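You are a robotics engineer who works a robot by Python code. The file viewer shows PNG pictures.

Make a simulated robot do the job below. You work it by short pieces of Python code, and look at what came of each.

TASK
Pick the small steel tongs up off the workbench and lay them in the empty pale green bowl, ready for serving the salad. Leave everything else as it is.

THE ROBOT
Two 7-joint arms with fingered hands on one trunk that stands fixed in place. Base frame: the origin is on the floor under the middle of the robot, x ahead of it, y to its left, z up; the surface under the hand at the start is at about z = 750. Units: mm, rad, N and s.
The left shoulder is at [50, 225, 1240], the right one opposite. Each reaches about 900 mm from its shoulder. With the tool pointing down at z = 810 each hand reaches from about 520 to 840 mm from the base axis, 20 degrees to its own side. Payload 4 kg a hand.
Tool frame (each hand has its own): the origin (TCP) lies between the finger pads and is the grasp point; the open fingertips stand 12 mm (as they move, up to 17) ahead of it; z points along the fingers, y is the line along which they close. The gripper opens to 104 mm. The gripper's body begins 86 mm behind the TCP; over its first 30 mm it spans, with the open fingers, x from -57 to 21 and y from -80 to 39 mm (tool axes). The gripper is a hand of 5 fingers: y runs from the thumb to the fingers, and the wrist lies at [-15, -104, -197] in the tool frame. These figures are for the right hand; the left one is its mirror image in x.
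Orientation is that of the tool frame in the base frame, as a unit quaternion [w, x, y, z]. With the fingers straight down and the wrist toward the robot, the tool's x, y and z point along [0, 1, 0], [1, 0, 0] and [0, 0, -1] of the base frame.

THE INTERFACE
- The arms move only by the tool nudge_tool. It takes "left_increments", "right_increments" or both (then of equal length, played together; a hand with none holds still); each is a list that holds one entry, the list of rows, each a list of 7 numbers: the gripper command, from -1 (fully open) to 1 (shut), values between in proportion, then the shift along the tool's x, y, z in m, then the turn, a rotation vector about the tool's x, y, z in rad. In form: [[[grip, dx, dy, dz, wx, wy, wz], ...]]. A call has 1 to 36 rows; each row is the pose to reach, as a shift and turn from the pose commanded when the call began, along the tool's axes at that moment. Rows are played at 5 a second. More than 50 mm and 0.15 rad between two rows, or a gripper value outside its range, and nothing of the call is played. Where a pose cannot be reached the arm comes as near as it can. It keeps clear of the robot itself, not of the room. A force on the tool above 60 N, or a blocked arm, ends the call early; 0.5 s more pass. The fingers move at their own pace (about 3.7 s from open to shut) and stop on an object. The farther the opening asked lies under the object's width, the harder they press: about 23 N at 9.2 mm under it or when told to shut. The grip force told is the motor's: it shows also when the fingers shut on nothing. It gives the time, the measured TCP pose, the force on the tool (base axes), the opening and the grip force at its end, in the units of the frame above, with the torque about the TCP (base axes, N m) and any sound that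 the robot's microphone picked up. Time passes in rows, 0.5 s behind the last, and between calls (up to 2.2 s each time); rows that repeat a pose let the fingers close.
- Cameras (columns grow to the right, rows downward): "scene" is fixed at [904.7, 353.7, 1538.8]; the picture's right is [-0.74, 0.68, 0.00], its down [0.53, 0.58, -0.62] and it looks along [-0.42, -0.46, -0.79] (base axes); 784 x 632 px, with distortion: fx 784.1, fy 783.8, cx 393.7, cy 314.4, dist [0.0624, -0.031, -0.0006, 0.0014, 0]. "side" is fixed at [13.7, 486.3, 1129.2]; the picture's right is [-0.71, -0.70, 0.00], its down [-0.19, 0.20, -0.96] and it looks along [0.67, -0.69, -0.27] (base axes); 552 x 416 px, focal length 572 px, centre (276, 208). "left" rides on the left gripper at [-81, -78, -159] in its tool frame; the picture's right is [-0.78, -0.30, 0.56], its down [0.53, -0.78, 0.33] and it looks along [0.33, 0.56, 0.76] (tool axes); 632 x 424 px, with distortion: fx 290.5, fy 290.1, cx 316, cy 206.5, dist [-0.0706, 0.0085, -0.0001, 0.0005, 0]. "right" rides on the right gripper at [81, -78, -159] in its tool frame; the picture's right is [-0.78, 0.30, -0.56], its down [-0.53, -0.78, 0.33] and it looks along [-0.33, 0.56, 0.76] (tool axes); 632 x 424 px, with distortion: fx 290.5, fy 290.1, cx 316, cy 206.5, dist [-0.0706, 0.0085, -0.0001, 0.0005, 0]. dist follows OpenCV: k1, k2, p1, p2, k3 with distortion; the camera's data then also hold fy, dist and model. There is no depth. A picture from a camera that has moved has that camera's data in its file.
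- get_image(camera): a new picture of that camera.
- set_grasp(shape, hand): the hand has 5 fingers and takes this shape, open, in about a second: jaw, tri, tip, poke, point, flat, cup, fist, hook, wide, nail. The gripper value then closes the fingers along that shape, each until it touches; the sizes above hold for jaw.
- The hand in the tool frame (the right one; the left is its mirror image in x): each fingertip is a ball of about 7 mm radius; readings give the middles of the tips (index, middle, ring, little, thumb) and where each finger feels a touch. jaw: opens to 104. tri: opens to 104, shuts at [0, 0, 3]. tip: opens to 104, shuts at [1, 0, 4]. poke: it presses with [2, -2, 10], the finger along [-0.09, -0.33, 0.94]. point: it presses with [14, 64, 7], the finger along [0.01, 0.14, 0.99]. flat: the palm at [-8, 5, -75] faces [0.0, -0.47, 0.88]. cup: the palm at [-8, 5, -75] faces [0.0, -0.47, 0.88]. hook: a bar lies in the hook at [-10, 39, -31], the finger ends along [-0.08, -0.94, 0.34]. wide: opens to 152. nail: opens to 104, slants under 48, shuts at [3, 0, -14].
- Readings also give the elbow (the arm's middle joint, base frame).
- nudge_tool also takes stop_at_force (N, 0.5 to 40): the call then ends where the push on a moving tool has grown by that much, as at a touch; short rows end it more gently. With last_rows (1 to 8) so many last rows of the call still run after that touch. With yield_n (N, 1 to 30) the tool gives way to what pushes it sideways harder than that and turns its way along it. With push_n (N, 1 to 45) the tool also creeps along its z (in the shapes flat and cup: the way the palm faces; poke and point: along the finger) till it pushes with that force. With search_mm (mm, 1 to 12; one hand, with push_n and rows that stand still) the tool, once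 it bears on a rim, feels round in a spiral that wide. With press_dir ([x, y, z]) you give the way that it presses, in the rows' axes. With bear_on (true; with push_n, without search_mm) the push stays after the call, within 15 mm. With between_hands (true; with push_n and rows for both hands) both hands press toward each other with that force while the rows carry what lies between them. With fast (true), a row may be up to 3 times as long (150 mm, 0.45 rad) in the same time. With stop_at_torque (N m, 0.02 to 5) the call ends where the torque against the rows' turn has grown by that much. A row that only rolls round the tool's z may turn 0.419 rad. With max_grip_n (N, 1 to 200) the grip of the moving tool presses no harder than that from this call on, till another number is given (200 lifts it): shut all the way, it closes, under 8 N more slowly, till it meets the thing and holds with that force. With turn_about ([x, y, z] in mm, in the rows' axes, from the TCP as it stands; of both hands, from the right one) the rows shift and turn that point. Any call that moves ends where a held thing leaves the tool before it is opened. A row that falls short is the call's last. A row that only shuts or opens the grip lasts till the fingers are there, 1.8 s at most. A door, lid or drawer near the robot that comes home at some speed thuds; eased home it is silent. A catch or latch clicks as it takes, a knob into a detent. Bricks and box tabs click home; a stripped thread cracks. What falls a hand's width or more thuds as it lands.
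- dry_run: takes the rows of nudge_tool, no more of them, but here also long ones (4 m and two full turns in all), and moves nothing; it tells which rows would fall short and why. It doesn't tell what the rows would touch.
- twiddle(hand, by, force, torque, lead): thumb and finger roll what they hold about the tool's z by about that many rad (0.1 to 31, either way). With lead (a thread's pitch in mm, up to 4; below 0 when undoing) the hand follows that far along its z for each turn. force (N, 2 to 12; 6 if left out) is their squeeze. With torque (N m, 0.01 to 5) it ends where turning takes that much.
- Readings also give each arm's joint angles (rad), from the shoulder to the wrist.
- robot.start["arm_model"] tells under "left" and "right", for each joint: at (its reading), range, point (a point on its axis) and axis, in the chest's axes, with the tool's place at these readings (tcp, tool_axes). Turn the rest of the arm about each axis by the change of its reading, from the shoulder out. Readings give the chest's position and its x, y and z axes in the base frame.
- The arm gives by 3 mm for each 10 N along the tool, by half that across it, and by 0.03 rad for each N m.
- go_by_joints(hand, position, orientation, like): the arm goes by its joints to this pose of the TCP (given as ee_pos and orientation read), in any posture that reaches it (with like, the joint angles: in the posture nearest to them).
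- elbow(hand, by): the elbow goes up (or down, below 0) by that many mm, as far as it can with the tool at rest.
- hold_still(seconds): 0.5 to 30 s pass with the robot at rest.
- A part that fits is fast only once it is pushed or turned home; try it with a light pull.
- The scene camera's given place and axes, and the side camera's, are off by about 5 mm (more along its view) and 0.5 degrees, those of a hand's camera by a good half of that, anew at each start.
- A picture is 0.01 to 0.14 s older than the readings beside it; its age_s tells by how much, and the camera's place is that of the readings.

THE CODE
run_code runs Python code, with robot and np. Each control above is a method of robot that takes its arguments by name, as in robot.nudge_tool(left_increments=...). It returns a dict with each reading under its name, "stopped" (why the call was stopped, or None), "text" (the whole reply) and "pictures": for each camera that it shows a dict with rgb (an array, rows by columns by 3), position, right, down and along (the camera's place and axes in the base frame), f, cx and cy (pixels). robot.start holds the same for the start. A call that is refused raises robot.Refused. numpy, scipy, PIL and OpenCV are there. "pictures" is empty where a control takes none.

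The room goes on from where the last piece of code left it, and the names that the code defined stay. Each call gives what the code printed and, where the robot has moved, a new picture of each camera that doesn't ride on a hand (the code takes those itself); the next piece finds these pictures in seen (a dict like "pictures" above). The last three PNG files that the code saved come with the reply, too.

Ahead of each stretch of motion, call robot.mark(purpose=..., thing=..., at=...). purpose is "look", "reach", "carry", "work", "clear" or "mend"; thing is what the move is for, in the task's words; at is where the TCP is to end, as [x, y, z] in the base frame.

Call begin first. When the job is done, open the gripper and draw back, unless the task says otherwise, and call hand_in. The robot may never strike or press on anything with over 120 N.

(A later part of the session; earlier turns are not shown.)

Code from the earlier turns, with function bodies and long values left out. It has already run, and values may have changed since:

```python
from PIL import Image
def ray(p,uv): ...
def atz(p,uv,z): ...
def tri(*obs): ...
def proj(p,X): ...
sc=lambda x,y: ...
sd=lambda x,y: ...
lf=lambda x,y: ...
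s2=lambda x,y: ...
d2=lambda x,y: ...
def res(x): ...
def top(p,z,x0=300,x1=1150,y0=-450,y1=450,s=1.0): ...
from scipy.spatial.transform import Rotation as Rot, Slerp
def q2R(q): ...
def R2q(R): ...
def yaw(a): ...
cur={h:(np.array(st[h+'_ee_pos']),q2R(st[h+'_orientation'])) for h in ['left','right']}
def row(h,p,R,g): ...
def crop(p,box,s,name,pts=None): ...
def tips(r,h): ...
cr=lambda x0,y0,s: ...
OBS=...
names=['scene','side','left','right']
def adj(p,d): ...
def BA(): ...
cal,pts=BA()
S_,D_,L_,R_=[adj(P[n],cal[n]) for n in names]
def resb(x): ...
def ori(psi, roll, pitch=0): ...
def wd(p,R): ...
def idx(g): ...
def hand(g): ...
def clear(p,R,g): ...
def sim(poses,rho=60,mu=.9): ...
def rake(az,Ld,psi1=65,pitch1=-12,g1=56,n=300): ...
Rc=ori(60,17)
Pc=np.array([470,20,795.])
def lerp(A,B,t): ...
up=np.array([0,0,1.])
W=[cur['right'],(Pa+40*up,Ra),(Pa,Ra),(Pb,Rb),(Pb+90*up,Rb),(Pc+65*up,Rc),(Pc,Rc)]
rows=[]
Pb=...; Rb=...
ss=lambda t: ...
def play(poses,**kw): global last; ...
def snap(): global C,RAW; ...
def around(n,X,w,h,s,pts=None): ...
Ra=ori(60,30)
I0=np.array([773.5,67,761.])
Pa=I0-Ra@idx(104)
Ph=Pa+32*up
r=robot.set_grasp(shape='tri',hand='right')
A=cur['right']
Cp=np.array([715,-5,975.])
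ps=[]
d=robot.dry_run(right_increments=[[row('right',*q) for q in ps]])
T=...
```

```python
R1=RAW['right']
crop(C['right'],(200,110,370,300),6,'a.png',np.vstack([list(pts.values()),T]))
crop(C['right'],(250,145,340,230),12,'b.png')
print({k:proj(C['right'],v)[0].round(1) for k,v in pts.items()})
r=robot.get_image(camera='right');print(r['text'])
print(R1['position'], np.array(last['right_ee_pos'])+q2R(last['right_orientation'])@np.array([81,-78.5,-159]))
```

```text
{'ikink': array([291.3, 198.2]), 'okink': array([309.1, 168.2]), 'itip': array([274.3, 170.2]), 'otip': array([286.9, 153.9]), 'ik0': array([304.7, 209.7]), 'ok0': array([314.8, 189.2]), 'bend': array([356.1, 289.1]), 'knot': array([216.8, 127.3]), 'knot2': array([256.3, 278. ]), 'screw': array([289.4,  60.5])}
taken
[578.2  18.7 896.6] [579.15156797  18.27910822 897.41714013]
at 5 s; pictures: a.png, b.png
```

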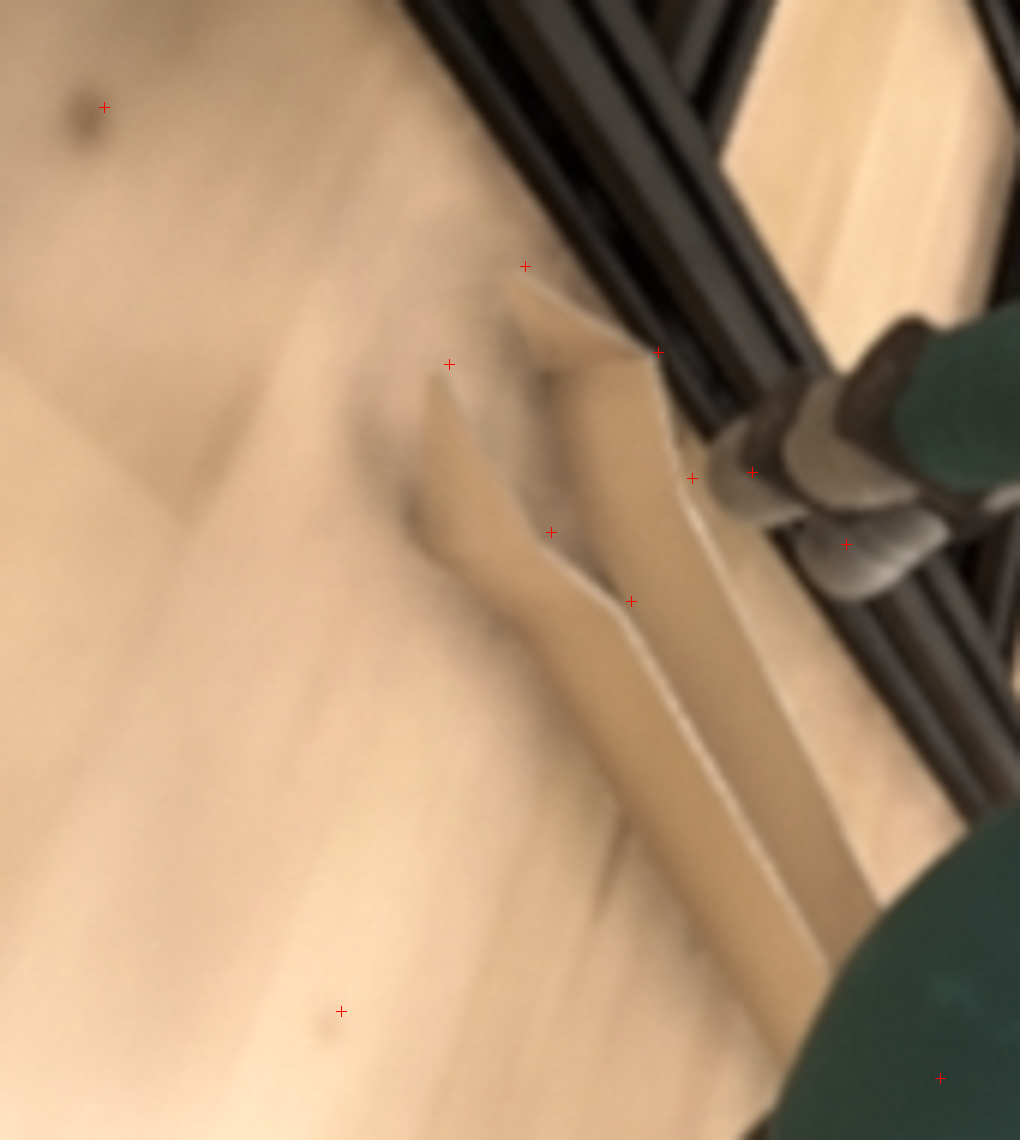

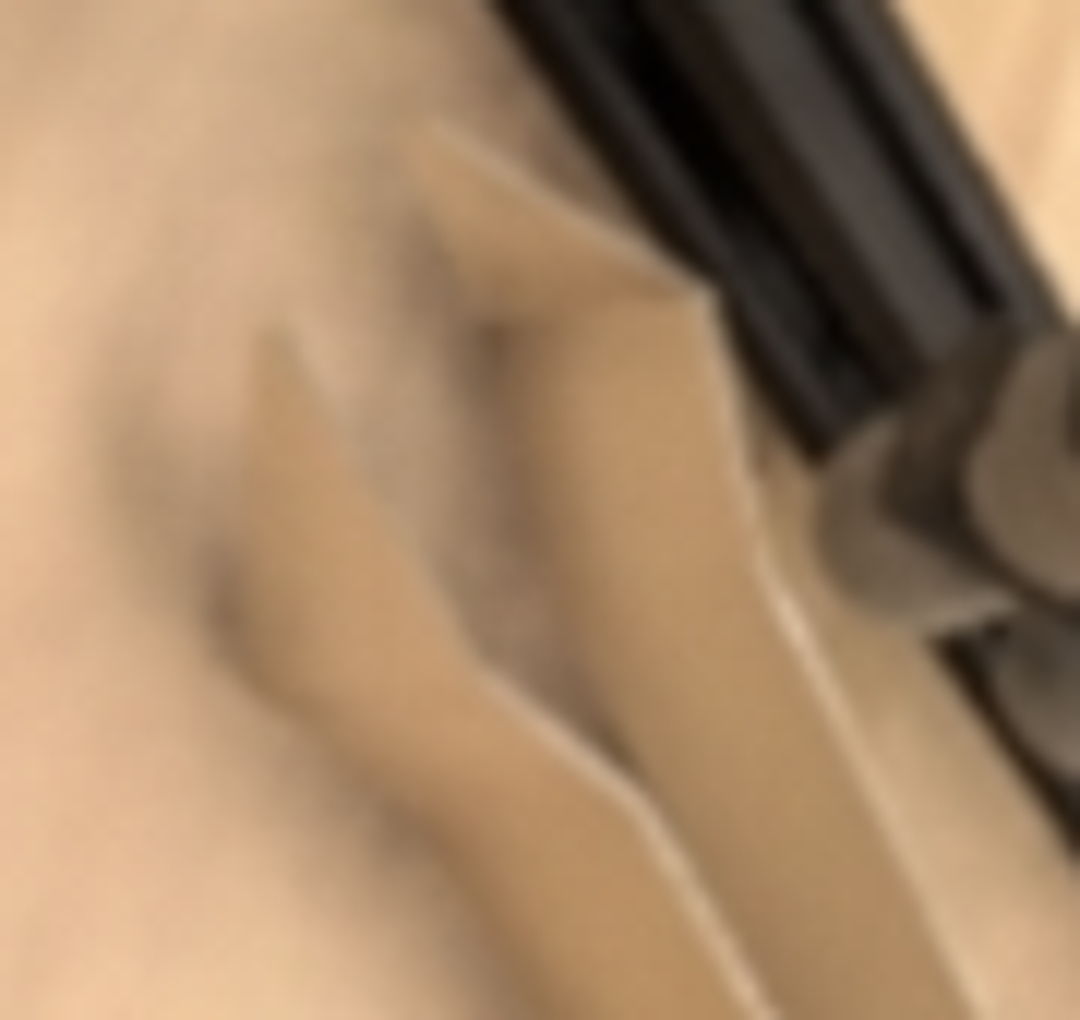

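```python
r1=cr(200,110,6);r2=cr(250,145,12)
for k,uv in dict(knot=r1(87,120),knot2=r1(329,1025),ikink=r2(478,668),okink=r2(708,288),itip=r2(276,318),otip=r2(422,118),ik0=r2(640,803),ok0=r2(765,572)).items(): OBS[k].append(('right',R1,uv))
cal,pts=BA()
mid=(pts['itip']+pts['otip'])[:2]/2;ax=(pts['bend'][:2]-mid);ax/=np.linalg.norm(ax);nr=np.array([-ax[1],ax[0]]);com=mid+92.4*ax;th0=np.arctan2(ax[1],ax[0])
zt=(pts['knot'][2]+pts['knot2'][2])/2
def idx(g): return np.array([8.3,g/2+6.5,3.])
I0=np.array([*(com-67.5*ax-2.6*nr),zt+8.7]);Pa=I0-Ra@idx(104);print(I0,Pa,wd(Pa,Ra))
print('tips now, tongs frame',[((t[:2]-com)@ax,(t[:2]-com)@nr) for t in T[:2]])
Pa=Pa+np.array([-.3,1.0,-.4])
A=cur['right']
play([(*lerp(A,(Pa,Ra),t),-1) for t in np.linspace(0,1,8)[1:]],stop_at_force=4)
def show(X):
    global T
    snap();T=tips(last,'right')
    crop(C['right'],(200,110,440,400),4,'a.png')
    Image.fromarray(around('scene',np.array(X)+[25,-10,0],260,170,5)).save('b.png')
    Image.fromarray(around('side',X,160,110,7)).save('c.png')
show([775,40,775])
```

```text
rms 0.6765576598425774 2.7598220666668567
scene [-1.6183  0.0076  2.9325 -0.0027  0.001  -0.0029]
side [ 2.0652 -1.9763  0.1896  0.0022  0.0026  0.0026]
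left [ 0.5202 -1.1696 -1.5188  0.0008  0.0008 -0.0039]
right [ 1.8291  0.0943  3.073  -0.0024 -0.0004 -0.0018]
ikink [760.2  54.8 770.7] [1.1 0.7 1.1]
okink [784.9  85.9 770.2] [1.1 0.8 1.1]
itip [748.7  74.9 761.3] [1.1 0.7 1.1]
otip [762.4  92.5 761.3] [1.1 0.8 1.1]
ik0 [780.3  49.  770.8] [1.1 0.7 1.1]
ok0 [794.7  68.7 770.8] [1.1 0.8 1.1]
bend [896.5 -24.8 773.6] [1.3 0.9 1.3]
knot [698.5  90.1 751.6] [1.  0.7 1.1]
knot2 [749.9  -6.5 751.8] [1.1 0.7 1.1]
screw [724.  144.3 785.4] [1.  0.8 1.3]
[773.6998281   66.44839321 760.43950783] [749.37579     12.94190167 767.18758404] 672.22730410203
tips now, tongs frame [(np.float64(-67.94684063864247), np.float64(-4.755467541287003)), (np.float64(-52.46479618916493), np.float64(-1.7529233630320877))]
clock: 6.7
right_ee_pos: [749.2, 13.7, 768.4]
right_orientation: [0.252, 0.251, 0.932, -0.066]
right_contact_force: [-0.1, 0.4, -0.6]
right_moment: [0.01, 0.0, 0.04]
right_grip_width: 101.8
right_grip_force: 0.1
right_shape: tri
right_fingertips: [[8.3, 58.2, 2.9], [-8.9, 59.1, 4.6], [-25.3, -6.9, -55.1], [-35.9, -9.5, -61.4], [-0.9, -59.8, 1.4]]
right_joint angles: [1.038, -0.073, -1.316, 0.459, 0.909, -0.419, -0.555]
right_elbow: [355.0, -180.4, 1067.9]
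right joints allow a turn about the tool's z of: [0.0, 0.0]
stopped None | aim [749.1  13.9 766.8] rot err [-0.0022 -0.0036  0.0031]
[[773.4  66.9 761.9]
 [787.5  59.8 769.1]
 [740.6  10.5 828.7]
 [744.4   5.2 839.5]
 [720.5 -38.8 767.4]]
at 7 s; pictures: scene, side, a.png, b.png, c.png
```

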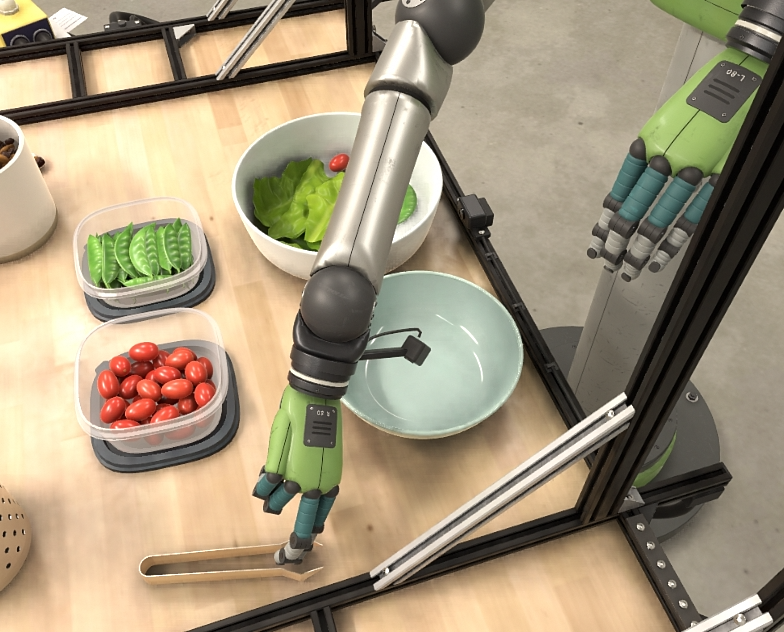

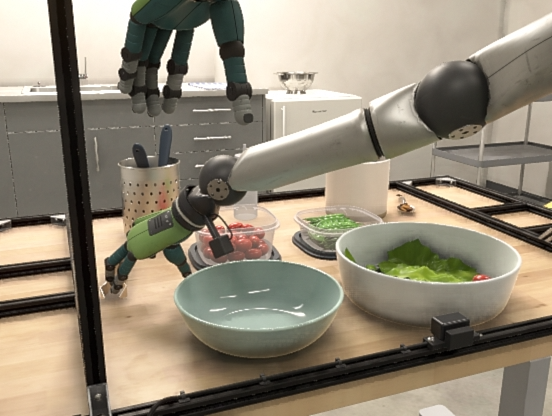

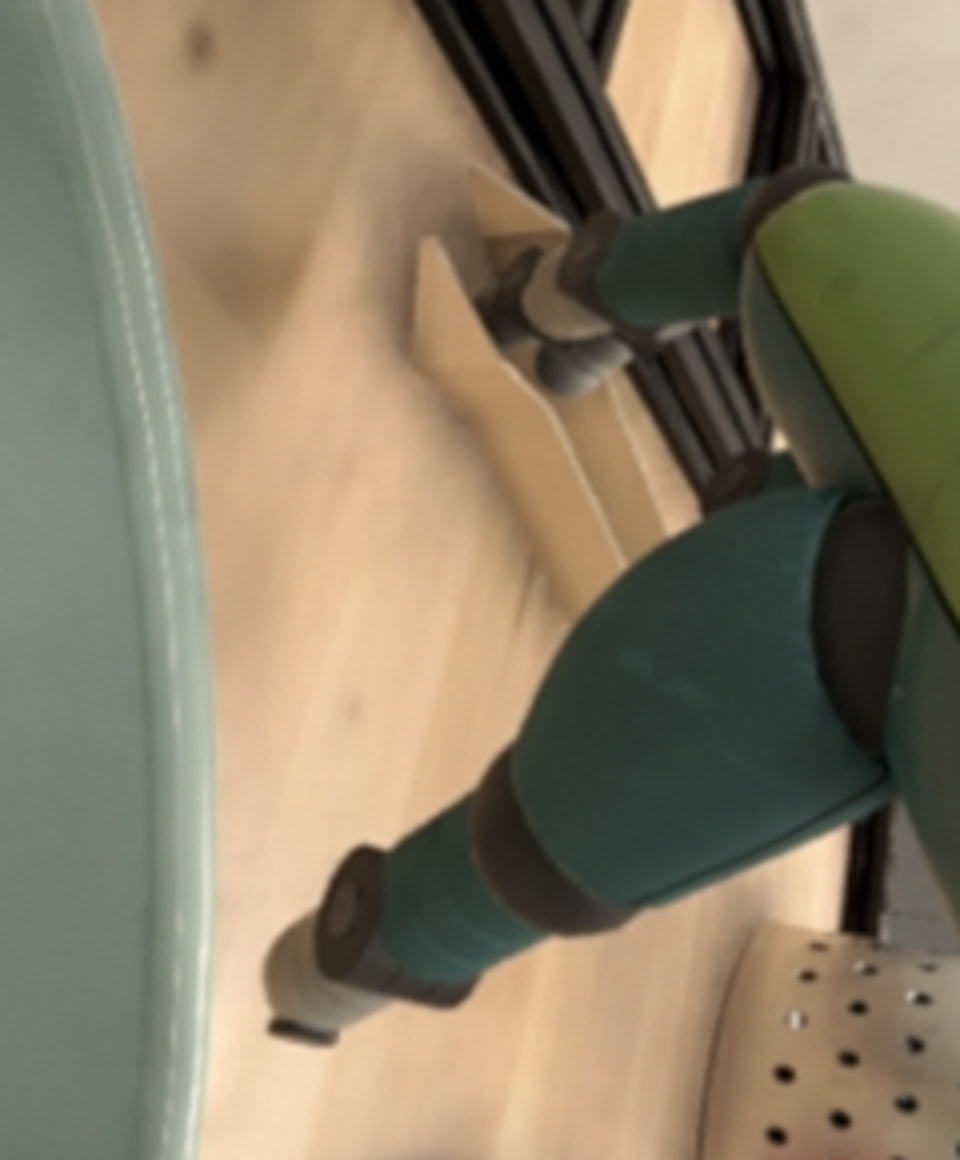

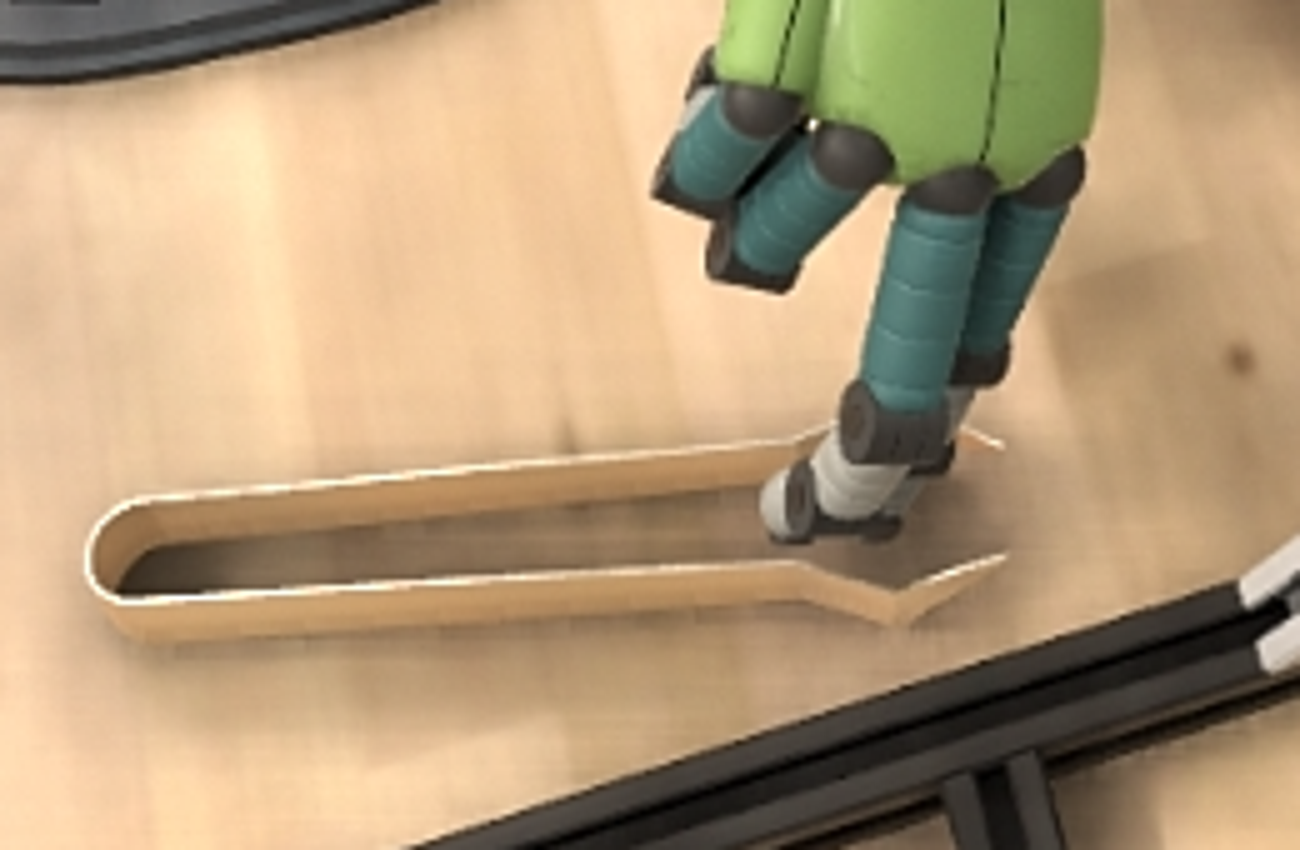

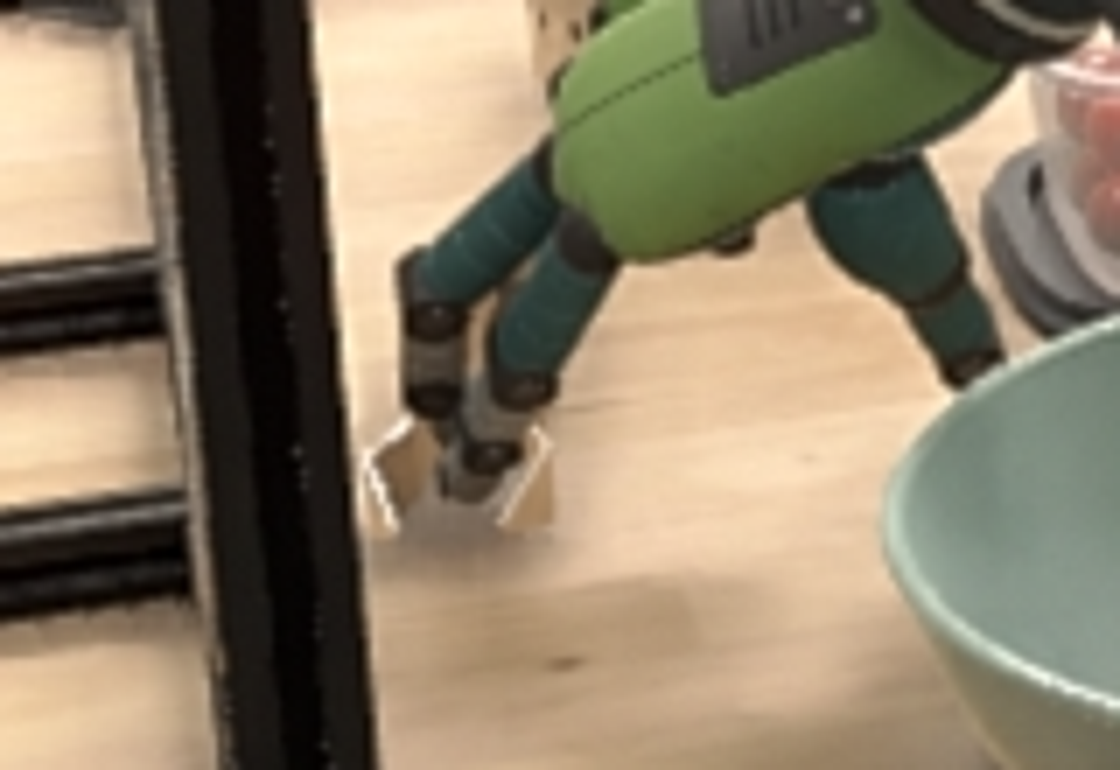

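```python
A0=cur['right'];Rb=ori(73,26);Pb=np.array([734,8,766.6]);print(wd(Pb,Rb),clear(Pb,Rb,20))
def sweep(t):
    p,R=lerp(A0,(Pb,Rb),t);return p+up*2.2*4*t*(1-t),R,-1+2*t
robot.mark(purpose='work',thing='small steel tongs',at=Pb.tolist())
play([sweep(t) for t in np.linspace(0,.74,16)[1:]])
show([750,25,770])
```

```text
669.9857025299891 (np.float64(33.2), array([  0., -34., -86.]))
clock: 10.1
right_ee_pos: [738.1, 10.9, 768.4]
right_orientation: [0.231, 0.174, 0.957, -0.039]
right_contact_force: [0.0, 0.0, -0.1]
right_moment: [0.0, 0.02, 0.0]
right_grip_width: 26.5
right_grip_force: 0.1
right_shape: tri
right_fingertips: [[8.7, 19.1, 3.7], [-9.4, 18.9, 2.9], [-25.4, -6.7, -56.0], [-36.3, -8.1, -62.3], [1.1, -20.1, 2.5]]
right_joint angles: [1.035, -0.009, -1.288, 0.513, 1.281, -0.469, -1.0]
right_elbow: [352.6, -204.4, 1064.9]
right joints allow a turn about the tool's z of: [0.0, 0.0]
stopped None | aim [737.9   9.5 768.3] rot err [-0.0053 -0.0008  0.0057]
[[739.1  31.  761.3]
 [753.8  25.2 770.2]
 [732.9   5.3 829.8]
 [738.8   1.5 840.3]
 [731.2  -8.  765.6]]
at 10 s; pictures: scene, side, a.png, b.png, c.png
```

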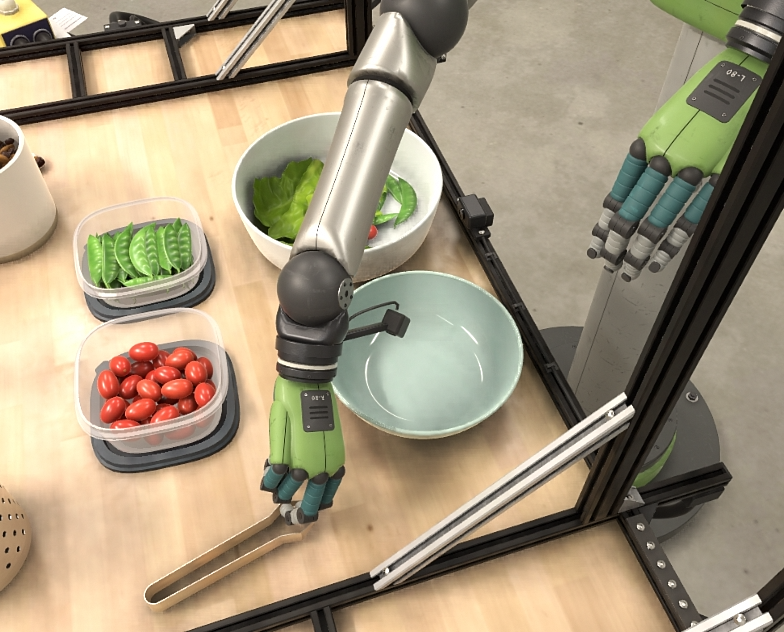

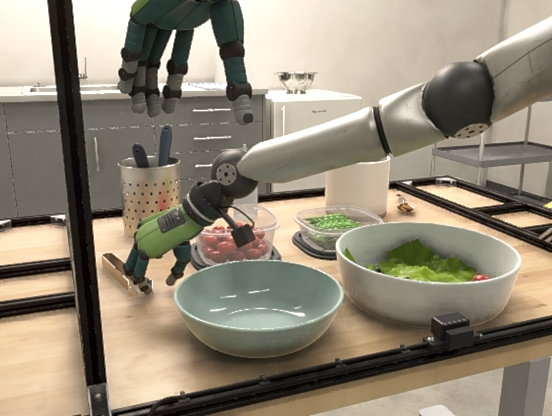

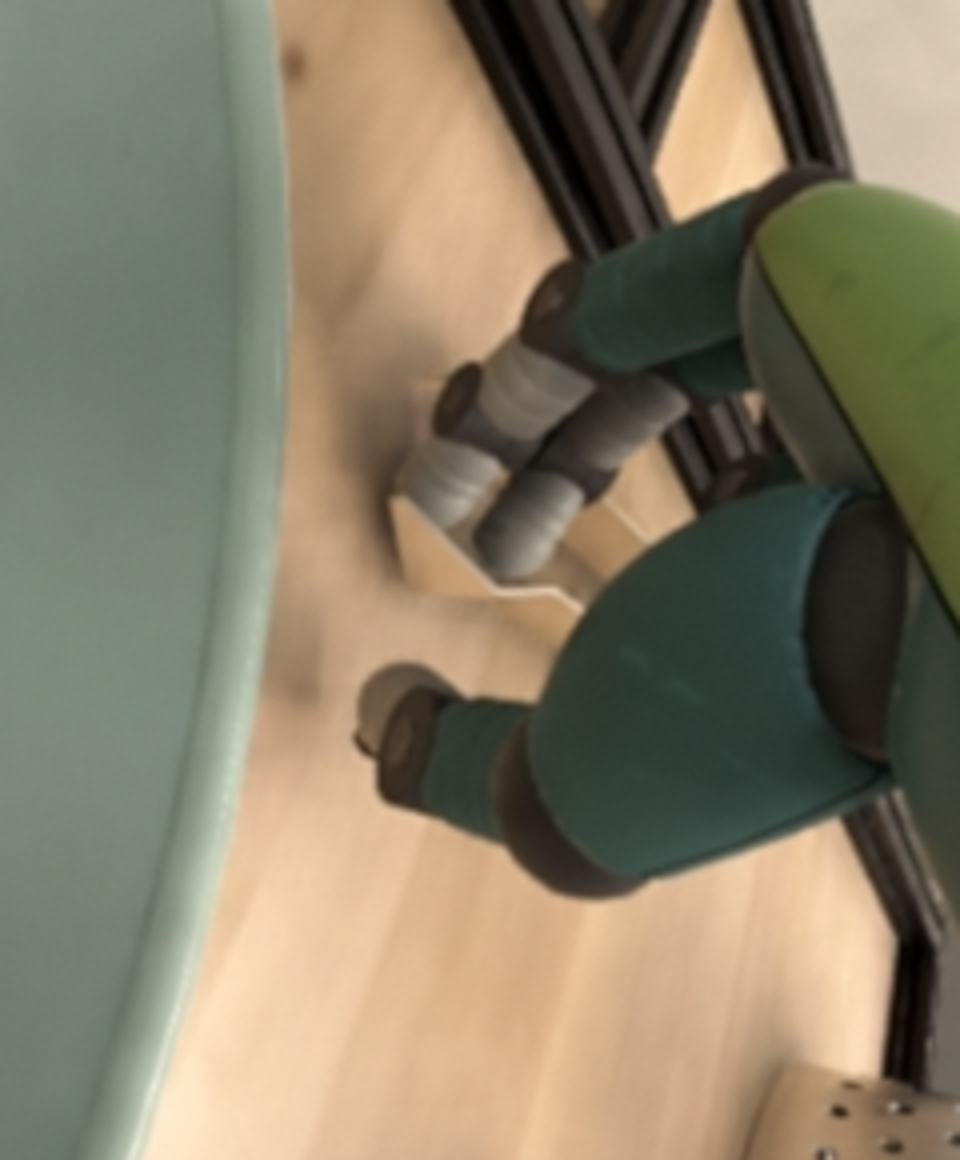

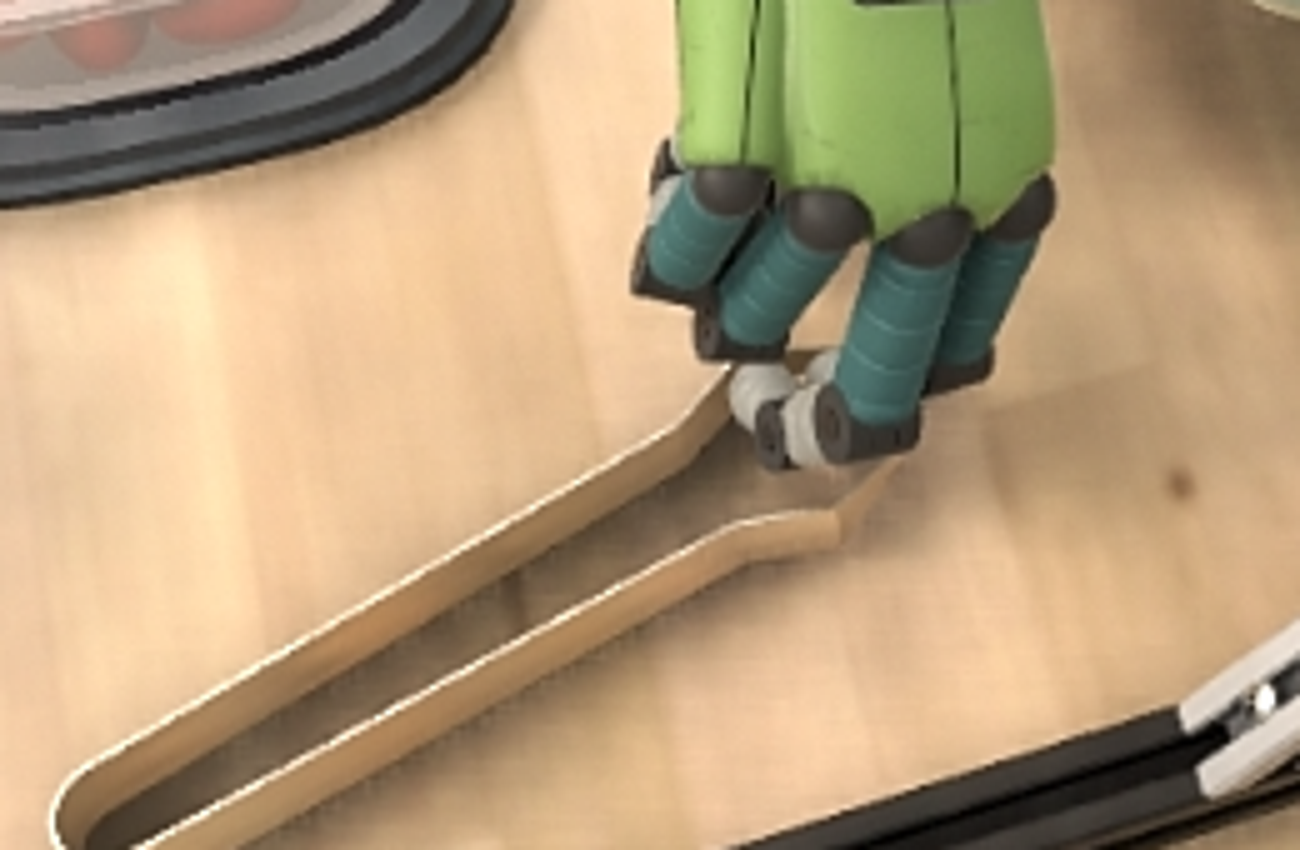

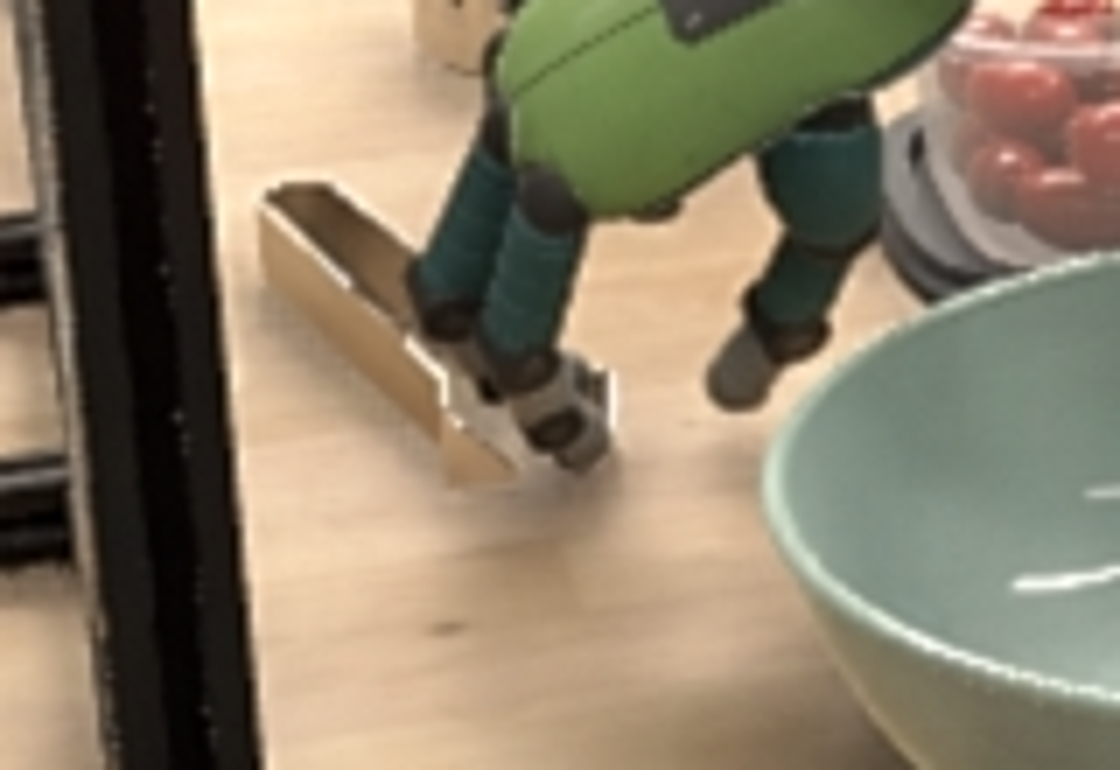

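```python
Image.fromarray(top(C['scene'],771,690,930,-60,100,5)).save('t1.png')
ca=cr(200,110,4)
for k,uv,z in [('ikink',(497,591),770.7),('ik0',(556,592),770.8),('itip',(396,495),761.3)]: print(k,atz(C['right'],ca(*uv),z).round(1))
u,v=proj(C['scene'],[775,15,770])[0].astype(int);cb=cr(u-130,v-85,5)
for k,uv,z in [('ik0',(672,428),770.8),('ok0',(735,524),770.8),('okink',(836,508),770.5),('otip',(900,458),761.3),('bend',(55,835),773)]: print(k,atz(C['scene'],cb(*uv),z).round(1))
```

```text
ikink [752.6  16.3 770.7]
ik0 [774.4  19.9 770.8]
itip [732.2  28.3 761.3]
ik0 [772.2  17.  770.8]
ok0 [775.1  42.1 770.8]
okink [757.9  53.1 770.5]
otip [739.7  50.  761.3]
bend [907.9   4.4 773. ]
at 10 s; pictures: t1.png
```

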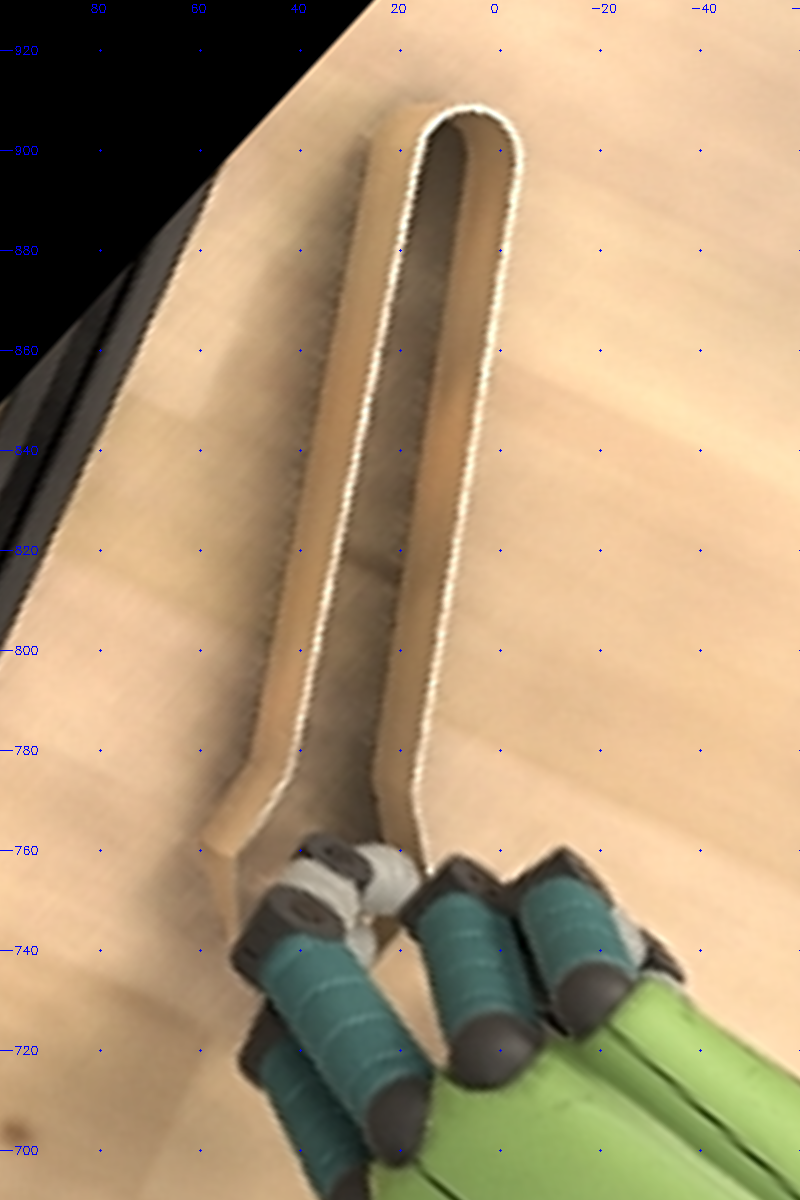

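```python
A=cur['right'];Rg=ori(70,27.5);P1=np.array([745.5,12.0,767.0]);P2=np.array([748.,7.5,766.2])
print(wd(P1,Rg),wd(P2,Rg))
ps=[(*lerp(A,(P1,Rg),t),.48) for t in (.35,.7,1)]+[(P1+(P2-P1)*t,Rg,.48+.52*t) for t in np.linspace(0,1,6)[1:]]+[(P2,Rg,1)]*4
d=robot.dry_run(right_increments=[[row('right',*q) for q in ps]]);print(d['text'])
if 'every row is in reach' in d['text']:
    robot.mark(purpose='reach',thing='small steel tongs',at=P2.tolist())
    play(ps);show([775,15,770])
```

```text
675.9366220141217 677.3668593500832
every row is in reach
right fingertips at the last pose, as now bent (base frame): [[749.0, 28.0, 759.0], [764.0, 22.0, 767.0], [742.0, 2.0, 828.0], [748.0, -1.0, 838.0], [742.0, -12.0, 764.0]]
clock: 13.8
right_ee_pos: [747.1, 7.1, 766.3]
right_orientation: [0.235, 0.169, 0.956, -0.04]
right_contact_force: [0.3, -0.3, 0.8]
right_mean force: [0.22, 0.55, 1.65]
right_moment: [0.04, 0.03, 0.0]
right_grip_width: 1.2
right_grip_force: 16.5
right_shape: tri
right_fingertips: [[8.1, 6.1, 3.6], [-7.1, 6.1, 3.1], [-24.3, -7.0, -62.9], [-35.7, -6.5, -68.1], [-0.1, -5.4, 2.0]]
right_touch: [[10.2, 1.7, 4.3], [-10.7, 2.5, 7.3], -, -, [-1.0, -1.3, 2.4]]
right_joint angles: [1.049, -0.082, -1.208, 0.347, 1.395, -0.469, -1.223]
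right_elbow: [354.3, -176.3, 1071.1]
right joints allow a turn about the tool's z of: [0.0, 0.0]
stopped None | aim [748.    7.5 766.2] rot err [-0.0025 -0.0016  0.0015]
[[744.   14.7 759.4]
 [756.4  10.2 766.9]
 [737.5   2.9 833.3]
 [744.9   0.7 843.2]
 [746.2   1.7 764.6]]
at 14 s; pictures: scene, side, a.png, b.png, c.png
```

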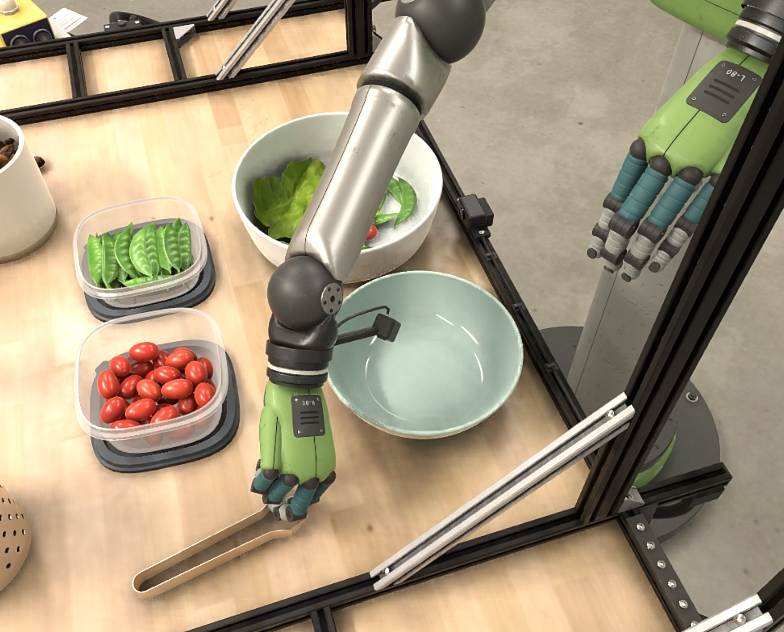

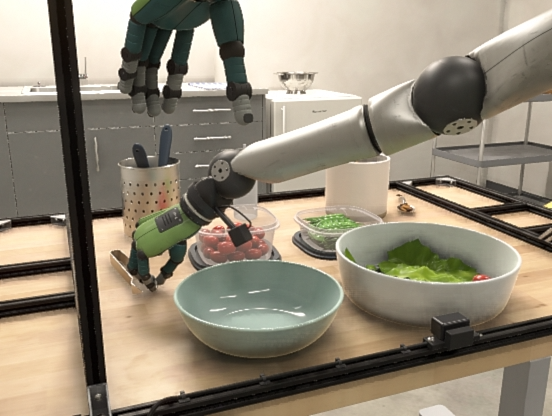

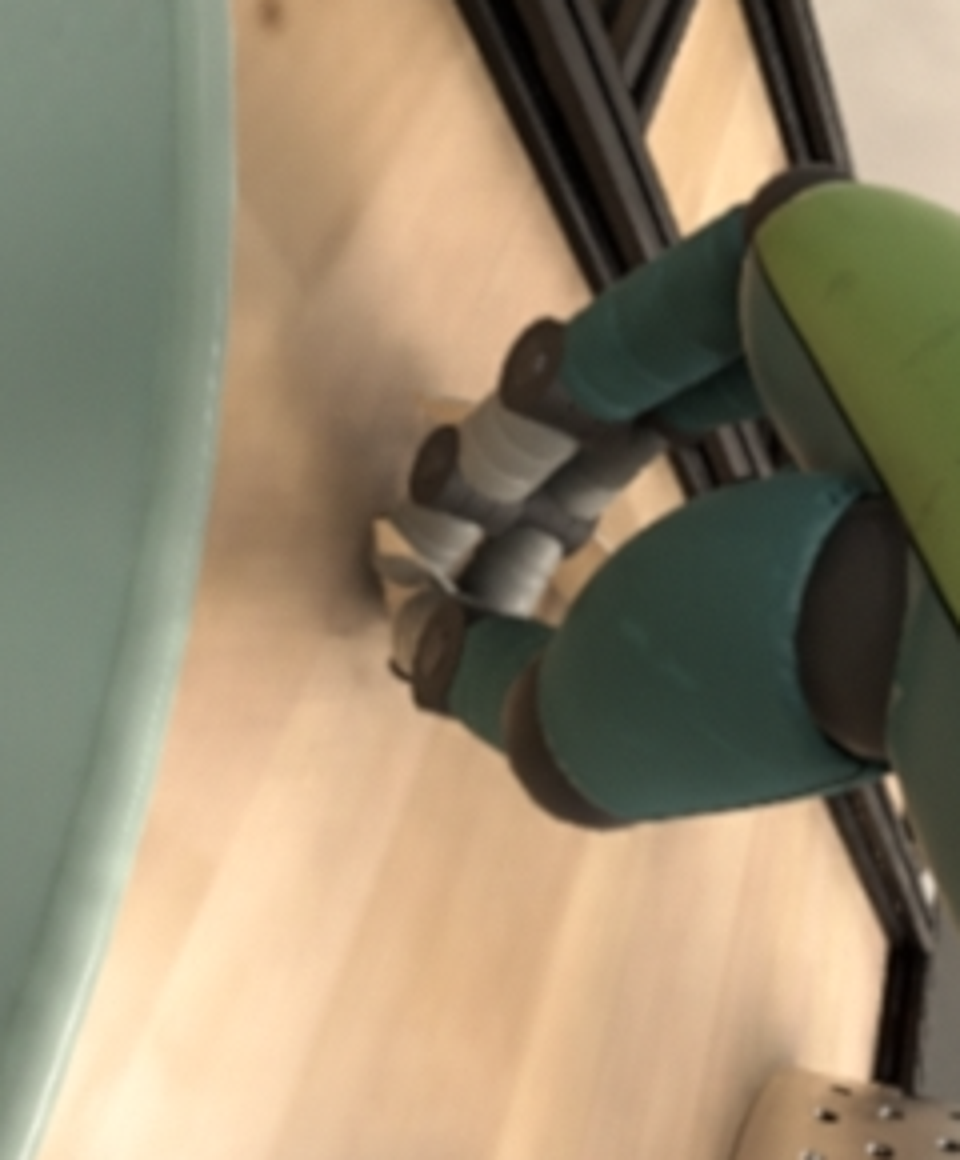

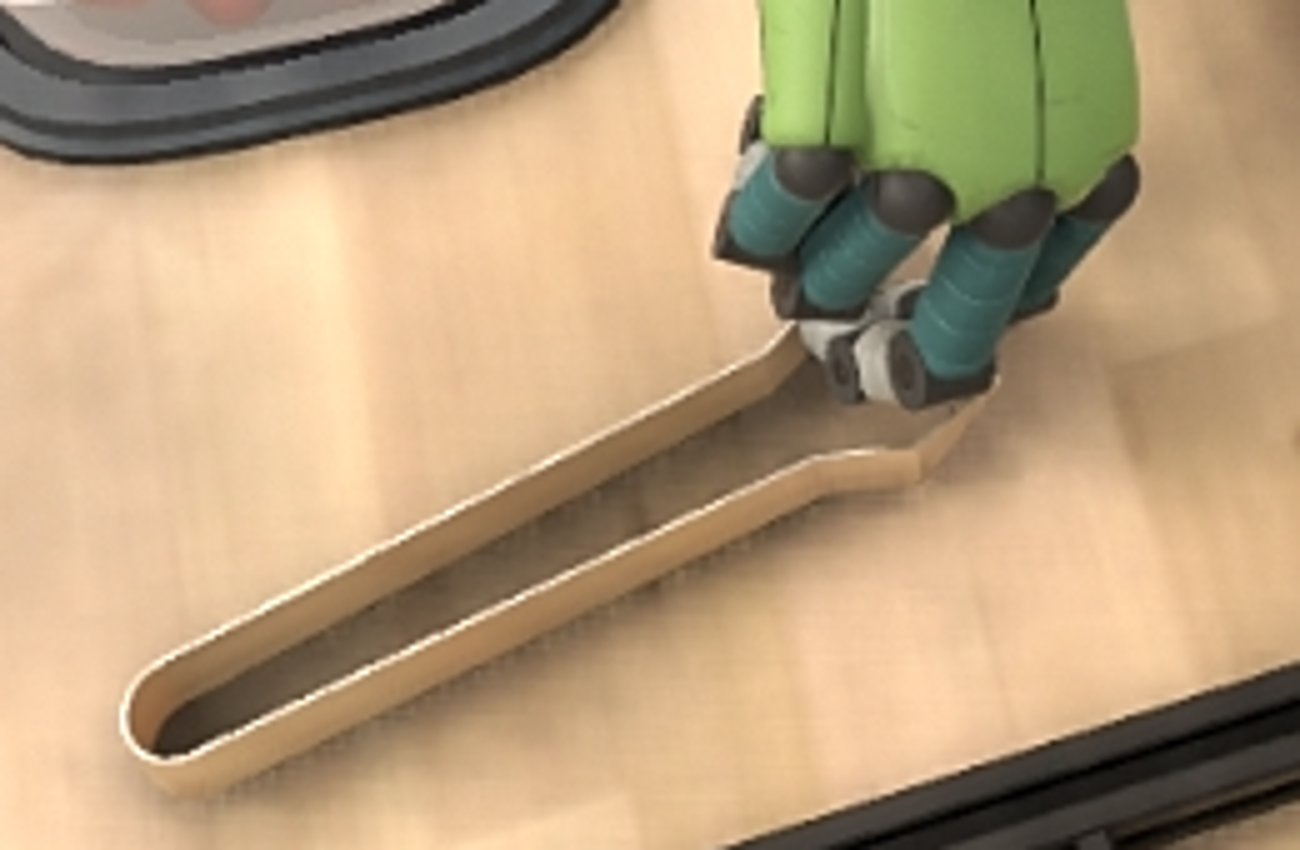

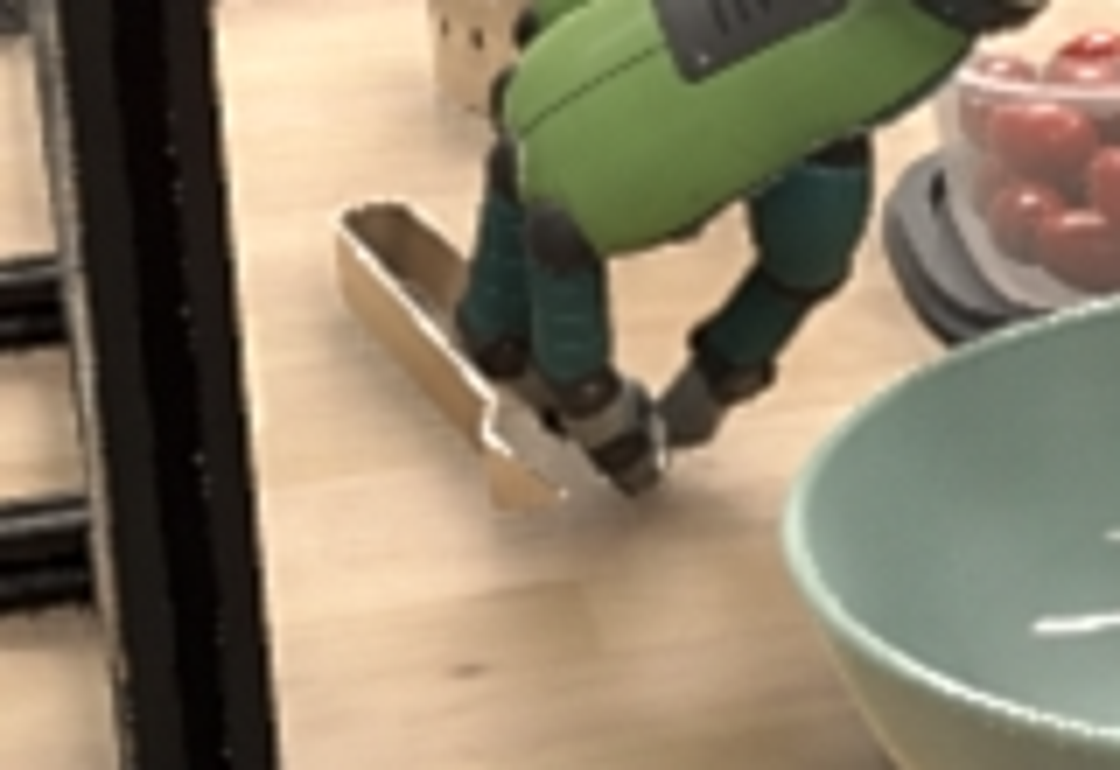

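```python
A=cur['right'];P3=np.array([722,10,790.])
robot.mark(purpose='carry',thing='small steel tongs',at=P3.tolist())
play([(*lerp(A,(P3,Rg),ss(t)),1) for t in np.linspace(0,1,8)[1:]]);show([755,15,790])
```

```text
clock: 15.5
right_ee_pos: [721.3, 10.8, 790.2]
right_orientation: [0.235, 0.169, 0.956, -0.041]
right_contact_force: [-0.1, -0.2, 0.8]
right_moment: [0.03, 0.01, -0.03]
right_grip_width: 1.6
right_grip_force: 16.2
right_shape: tri
right_fingertips: [[9.3, 6.1, 4.6], [-7.5, 7.0, 3.5], [-25.2, -4.1, -64.8], [-37.3, -4.9, -69.5], [-0.1, -5.4, 2.0]]
right_touch: [[9.3, 2.2, 3.7], [-10.9, 3.0, 4.9], -, -, [-0.5, -1.0, 3.1]]
right_joint angles: [1.086, 0.119, -1.461, 0.778, 1.161, -0.48, -0.675]
right_elbow: [358.7, -246.1, 1079.1]
right joints allow a turn about the tool's z of: [0.0, -0.524]
stopped None | aim [722.  10. 790.] rot err [-0.0006 -0.0019  0.001 ]
[[717.7  18.6 781.8]
 [731.5  14.5 790.6]
 [712.6   9.5 859.3]
 [720.4   5.8 869.1]
 [720.4   5.4 788.5]]
at 16 s; pictures: scene, side, a.png, b.png, c.png
```

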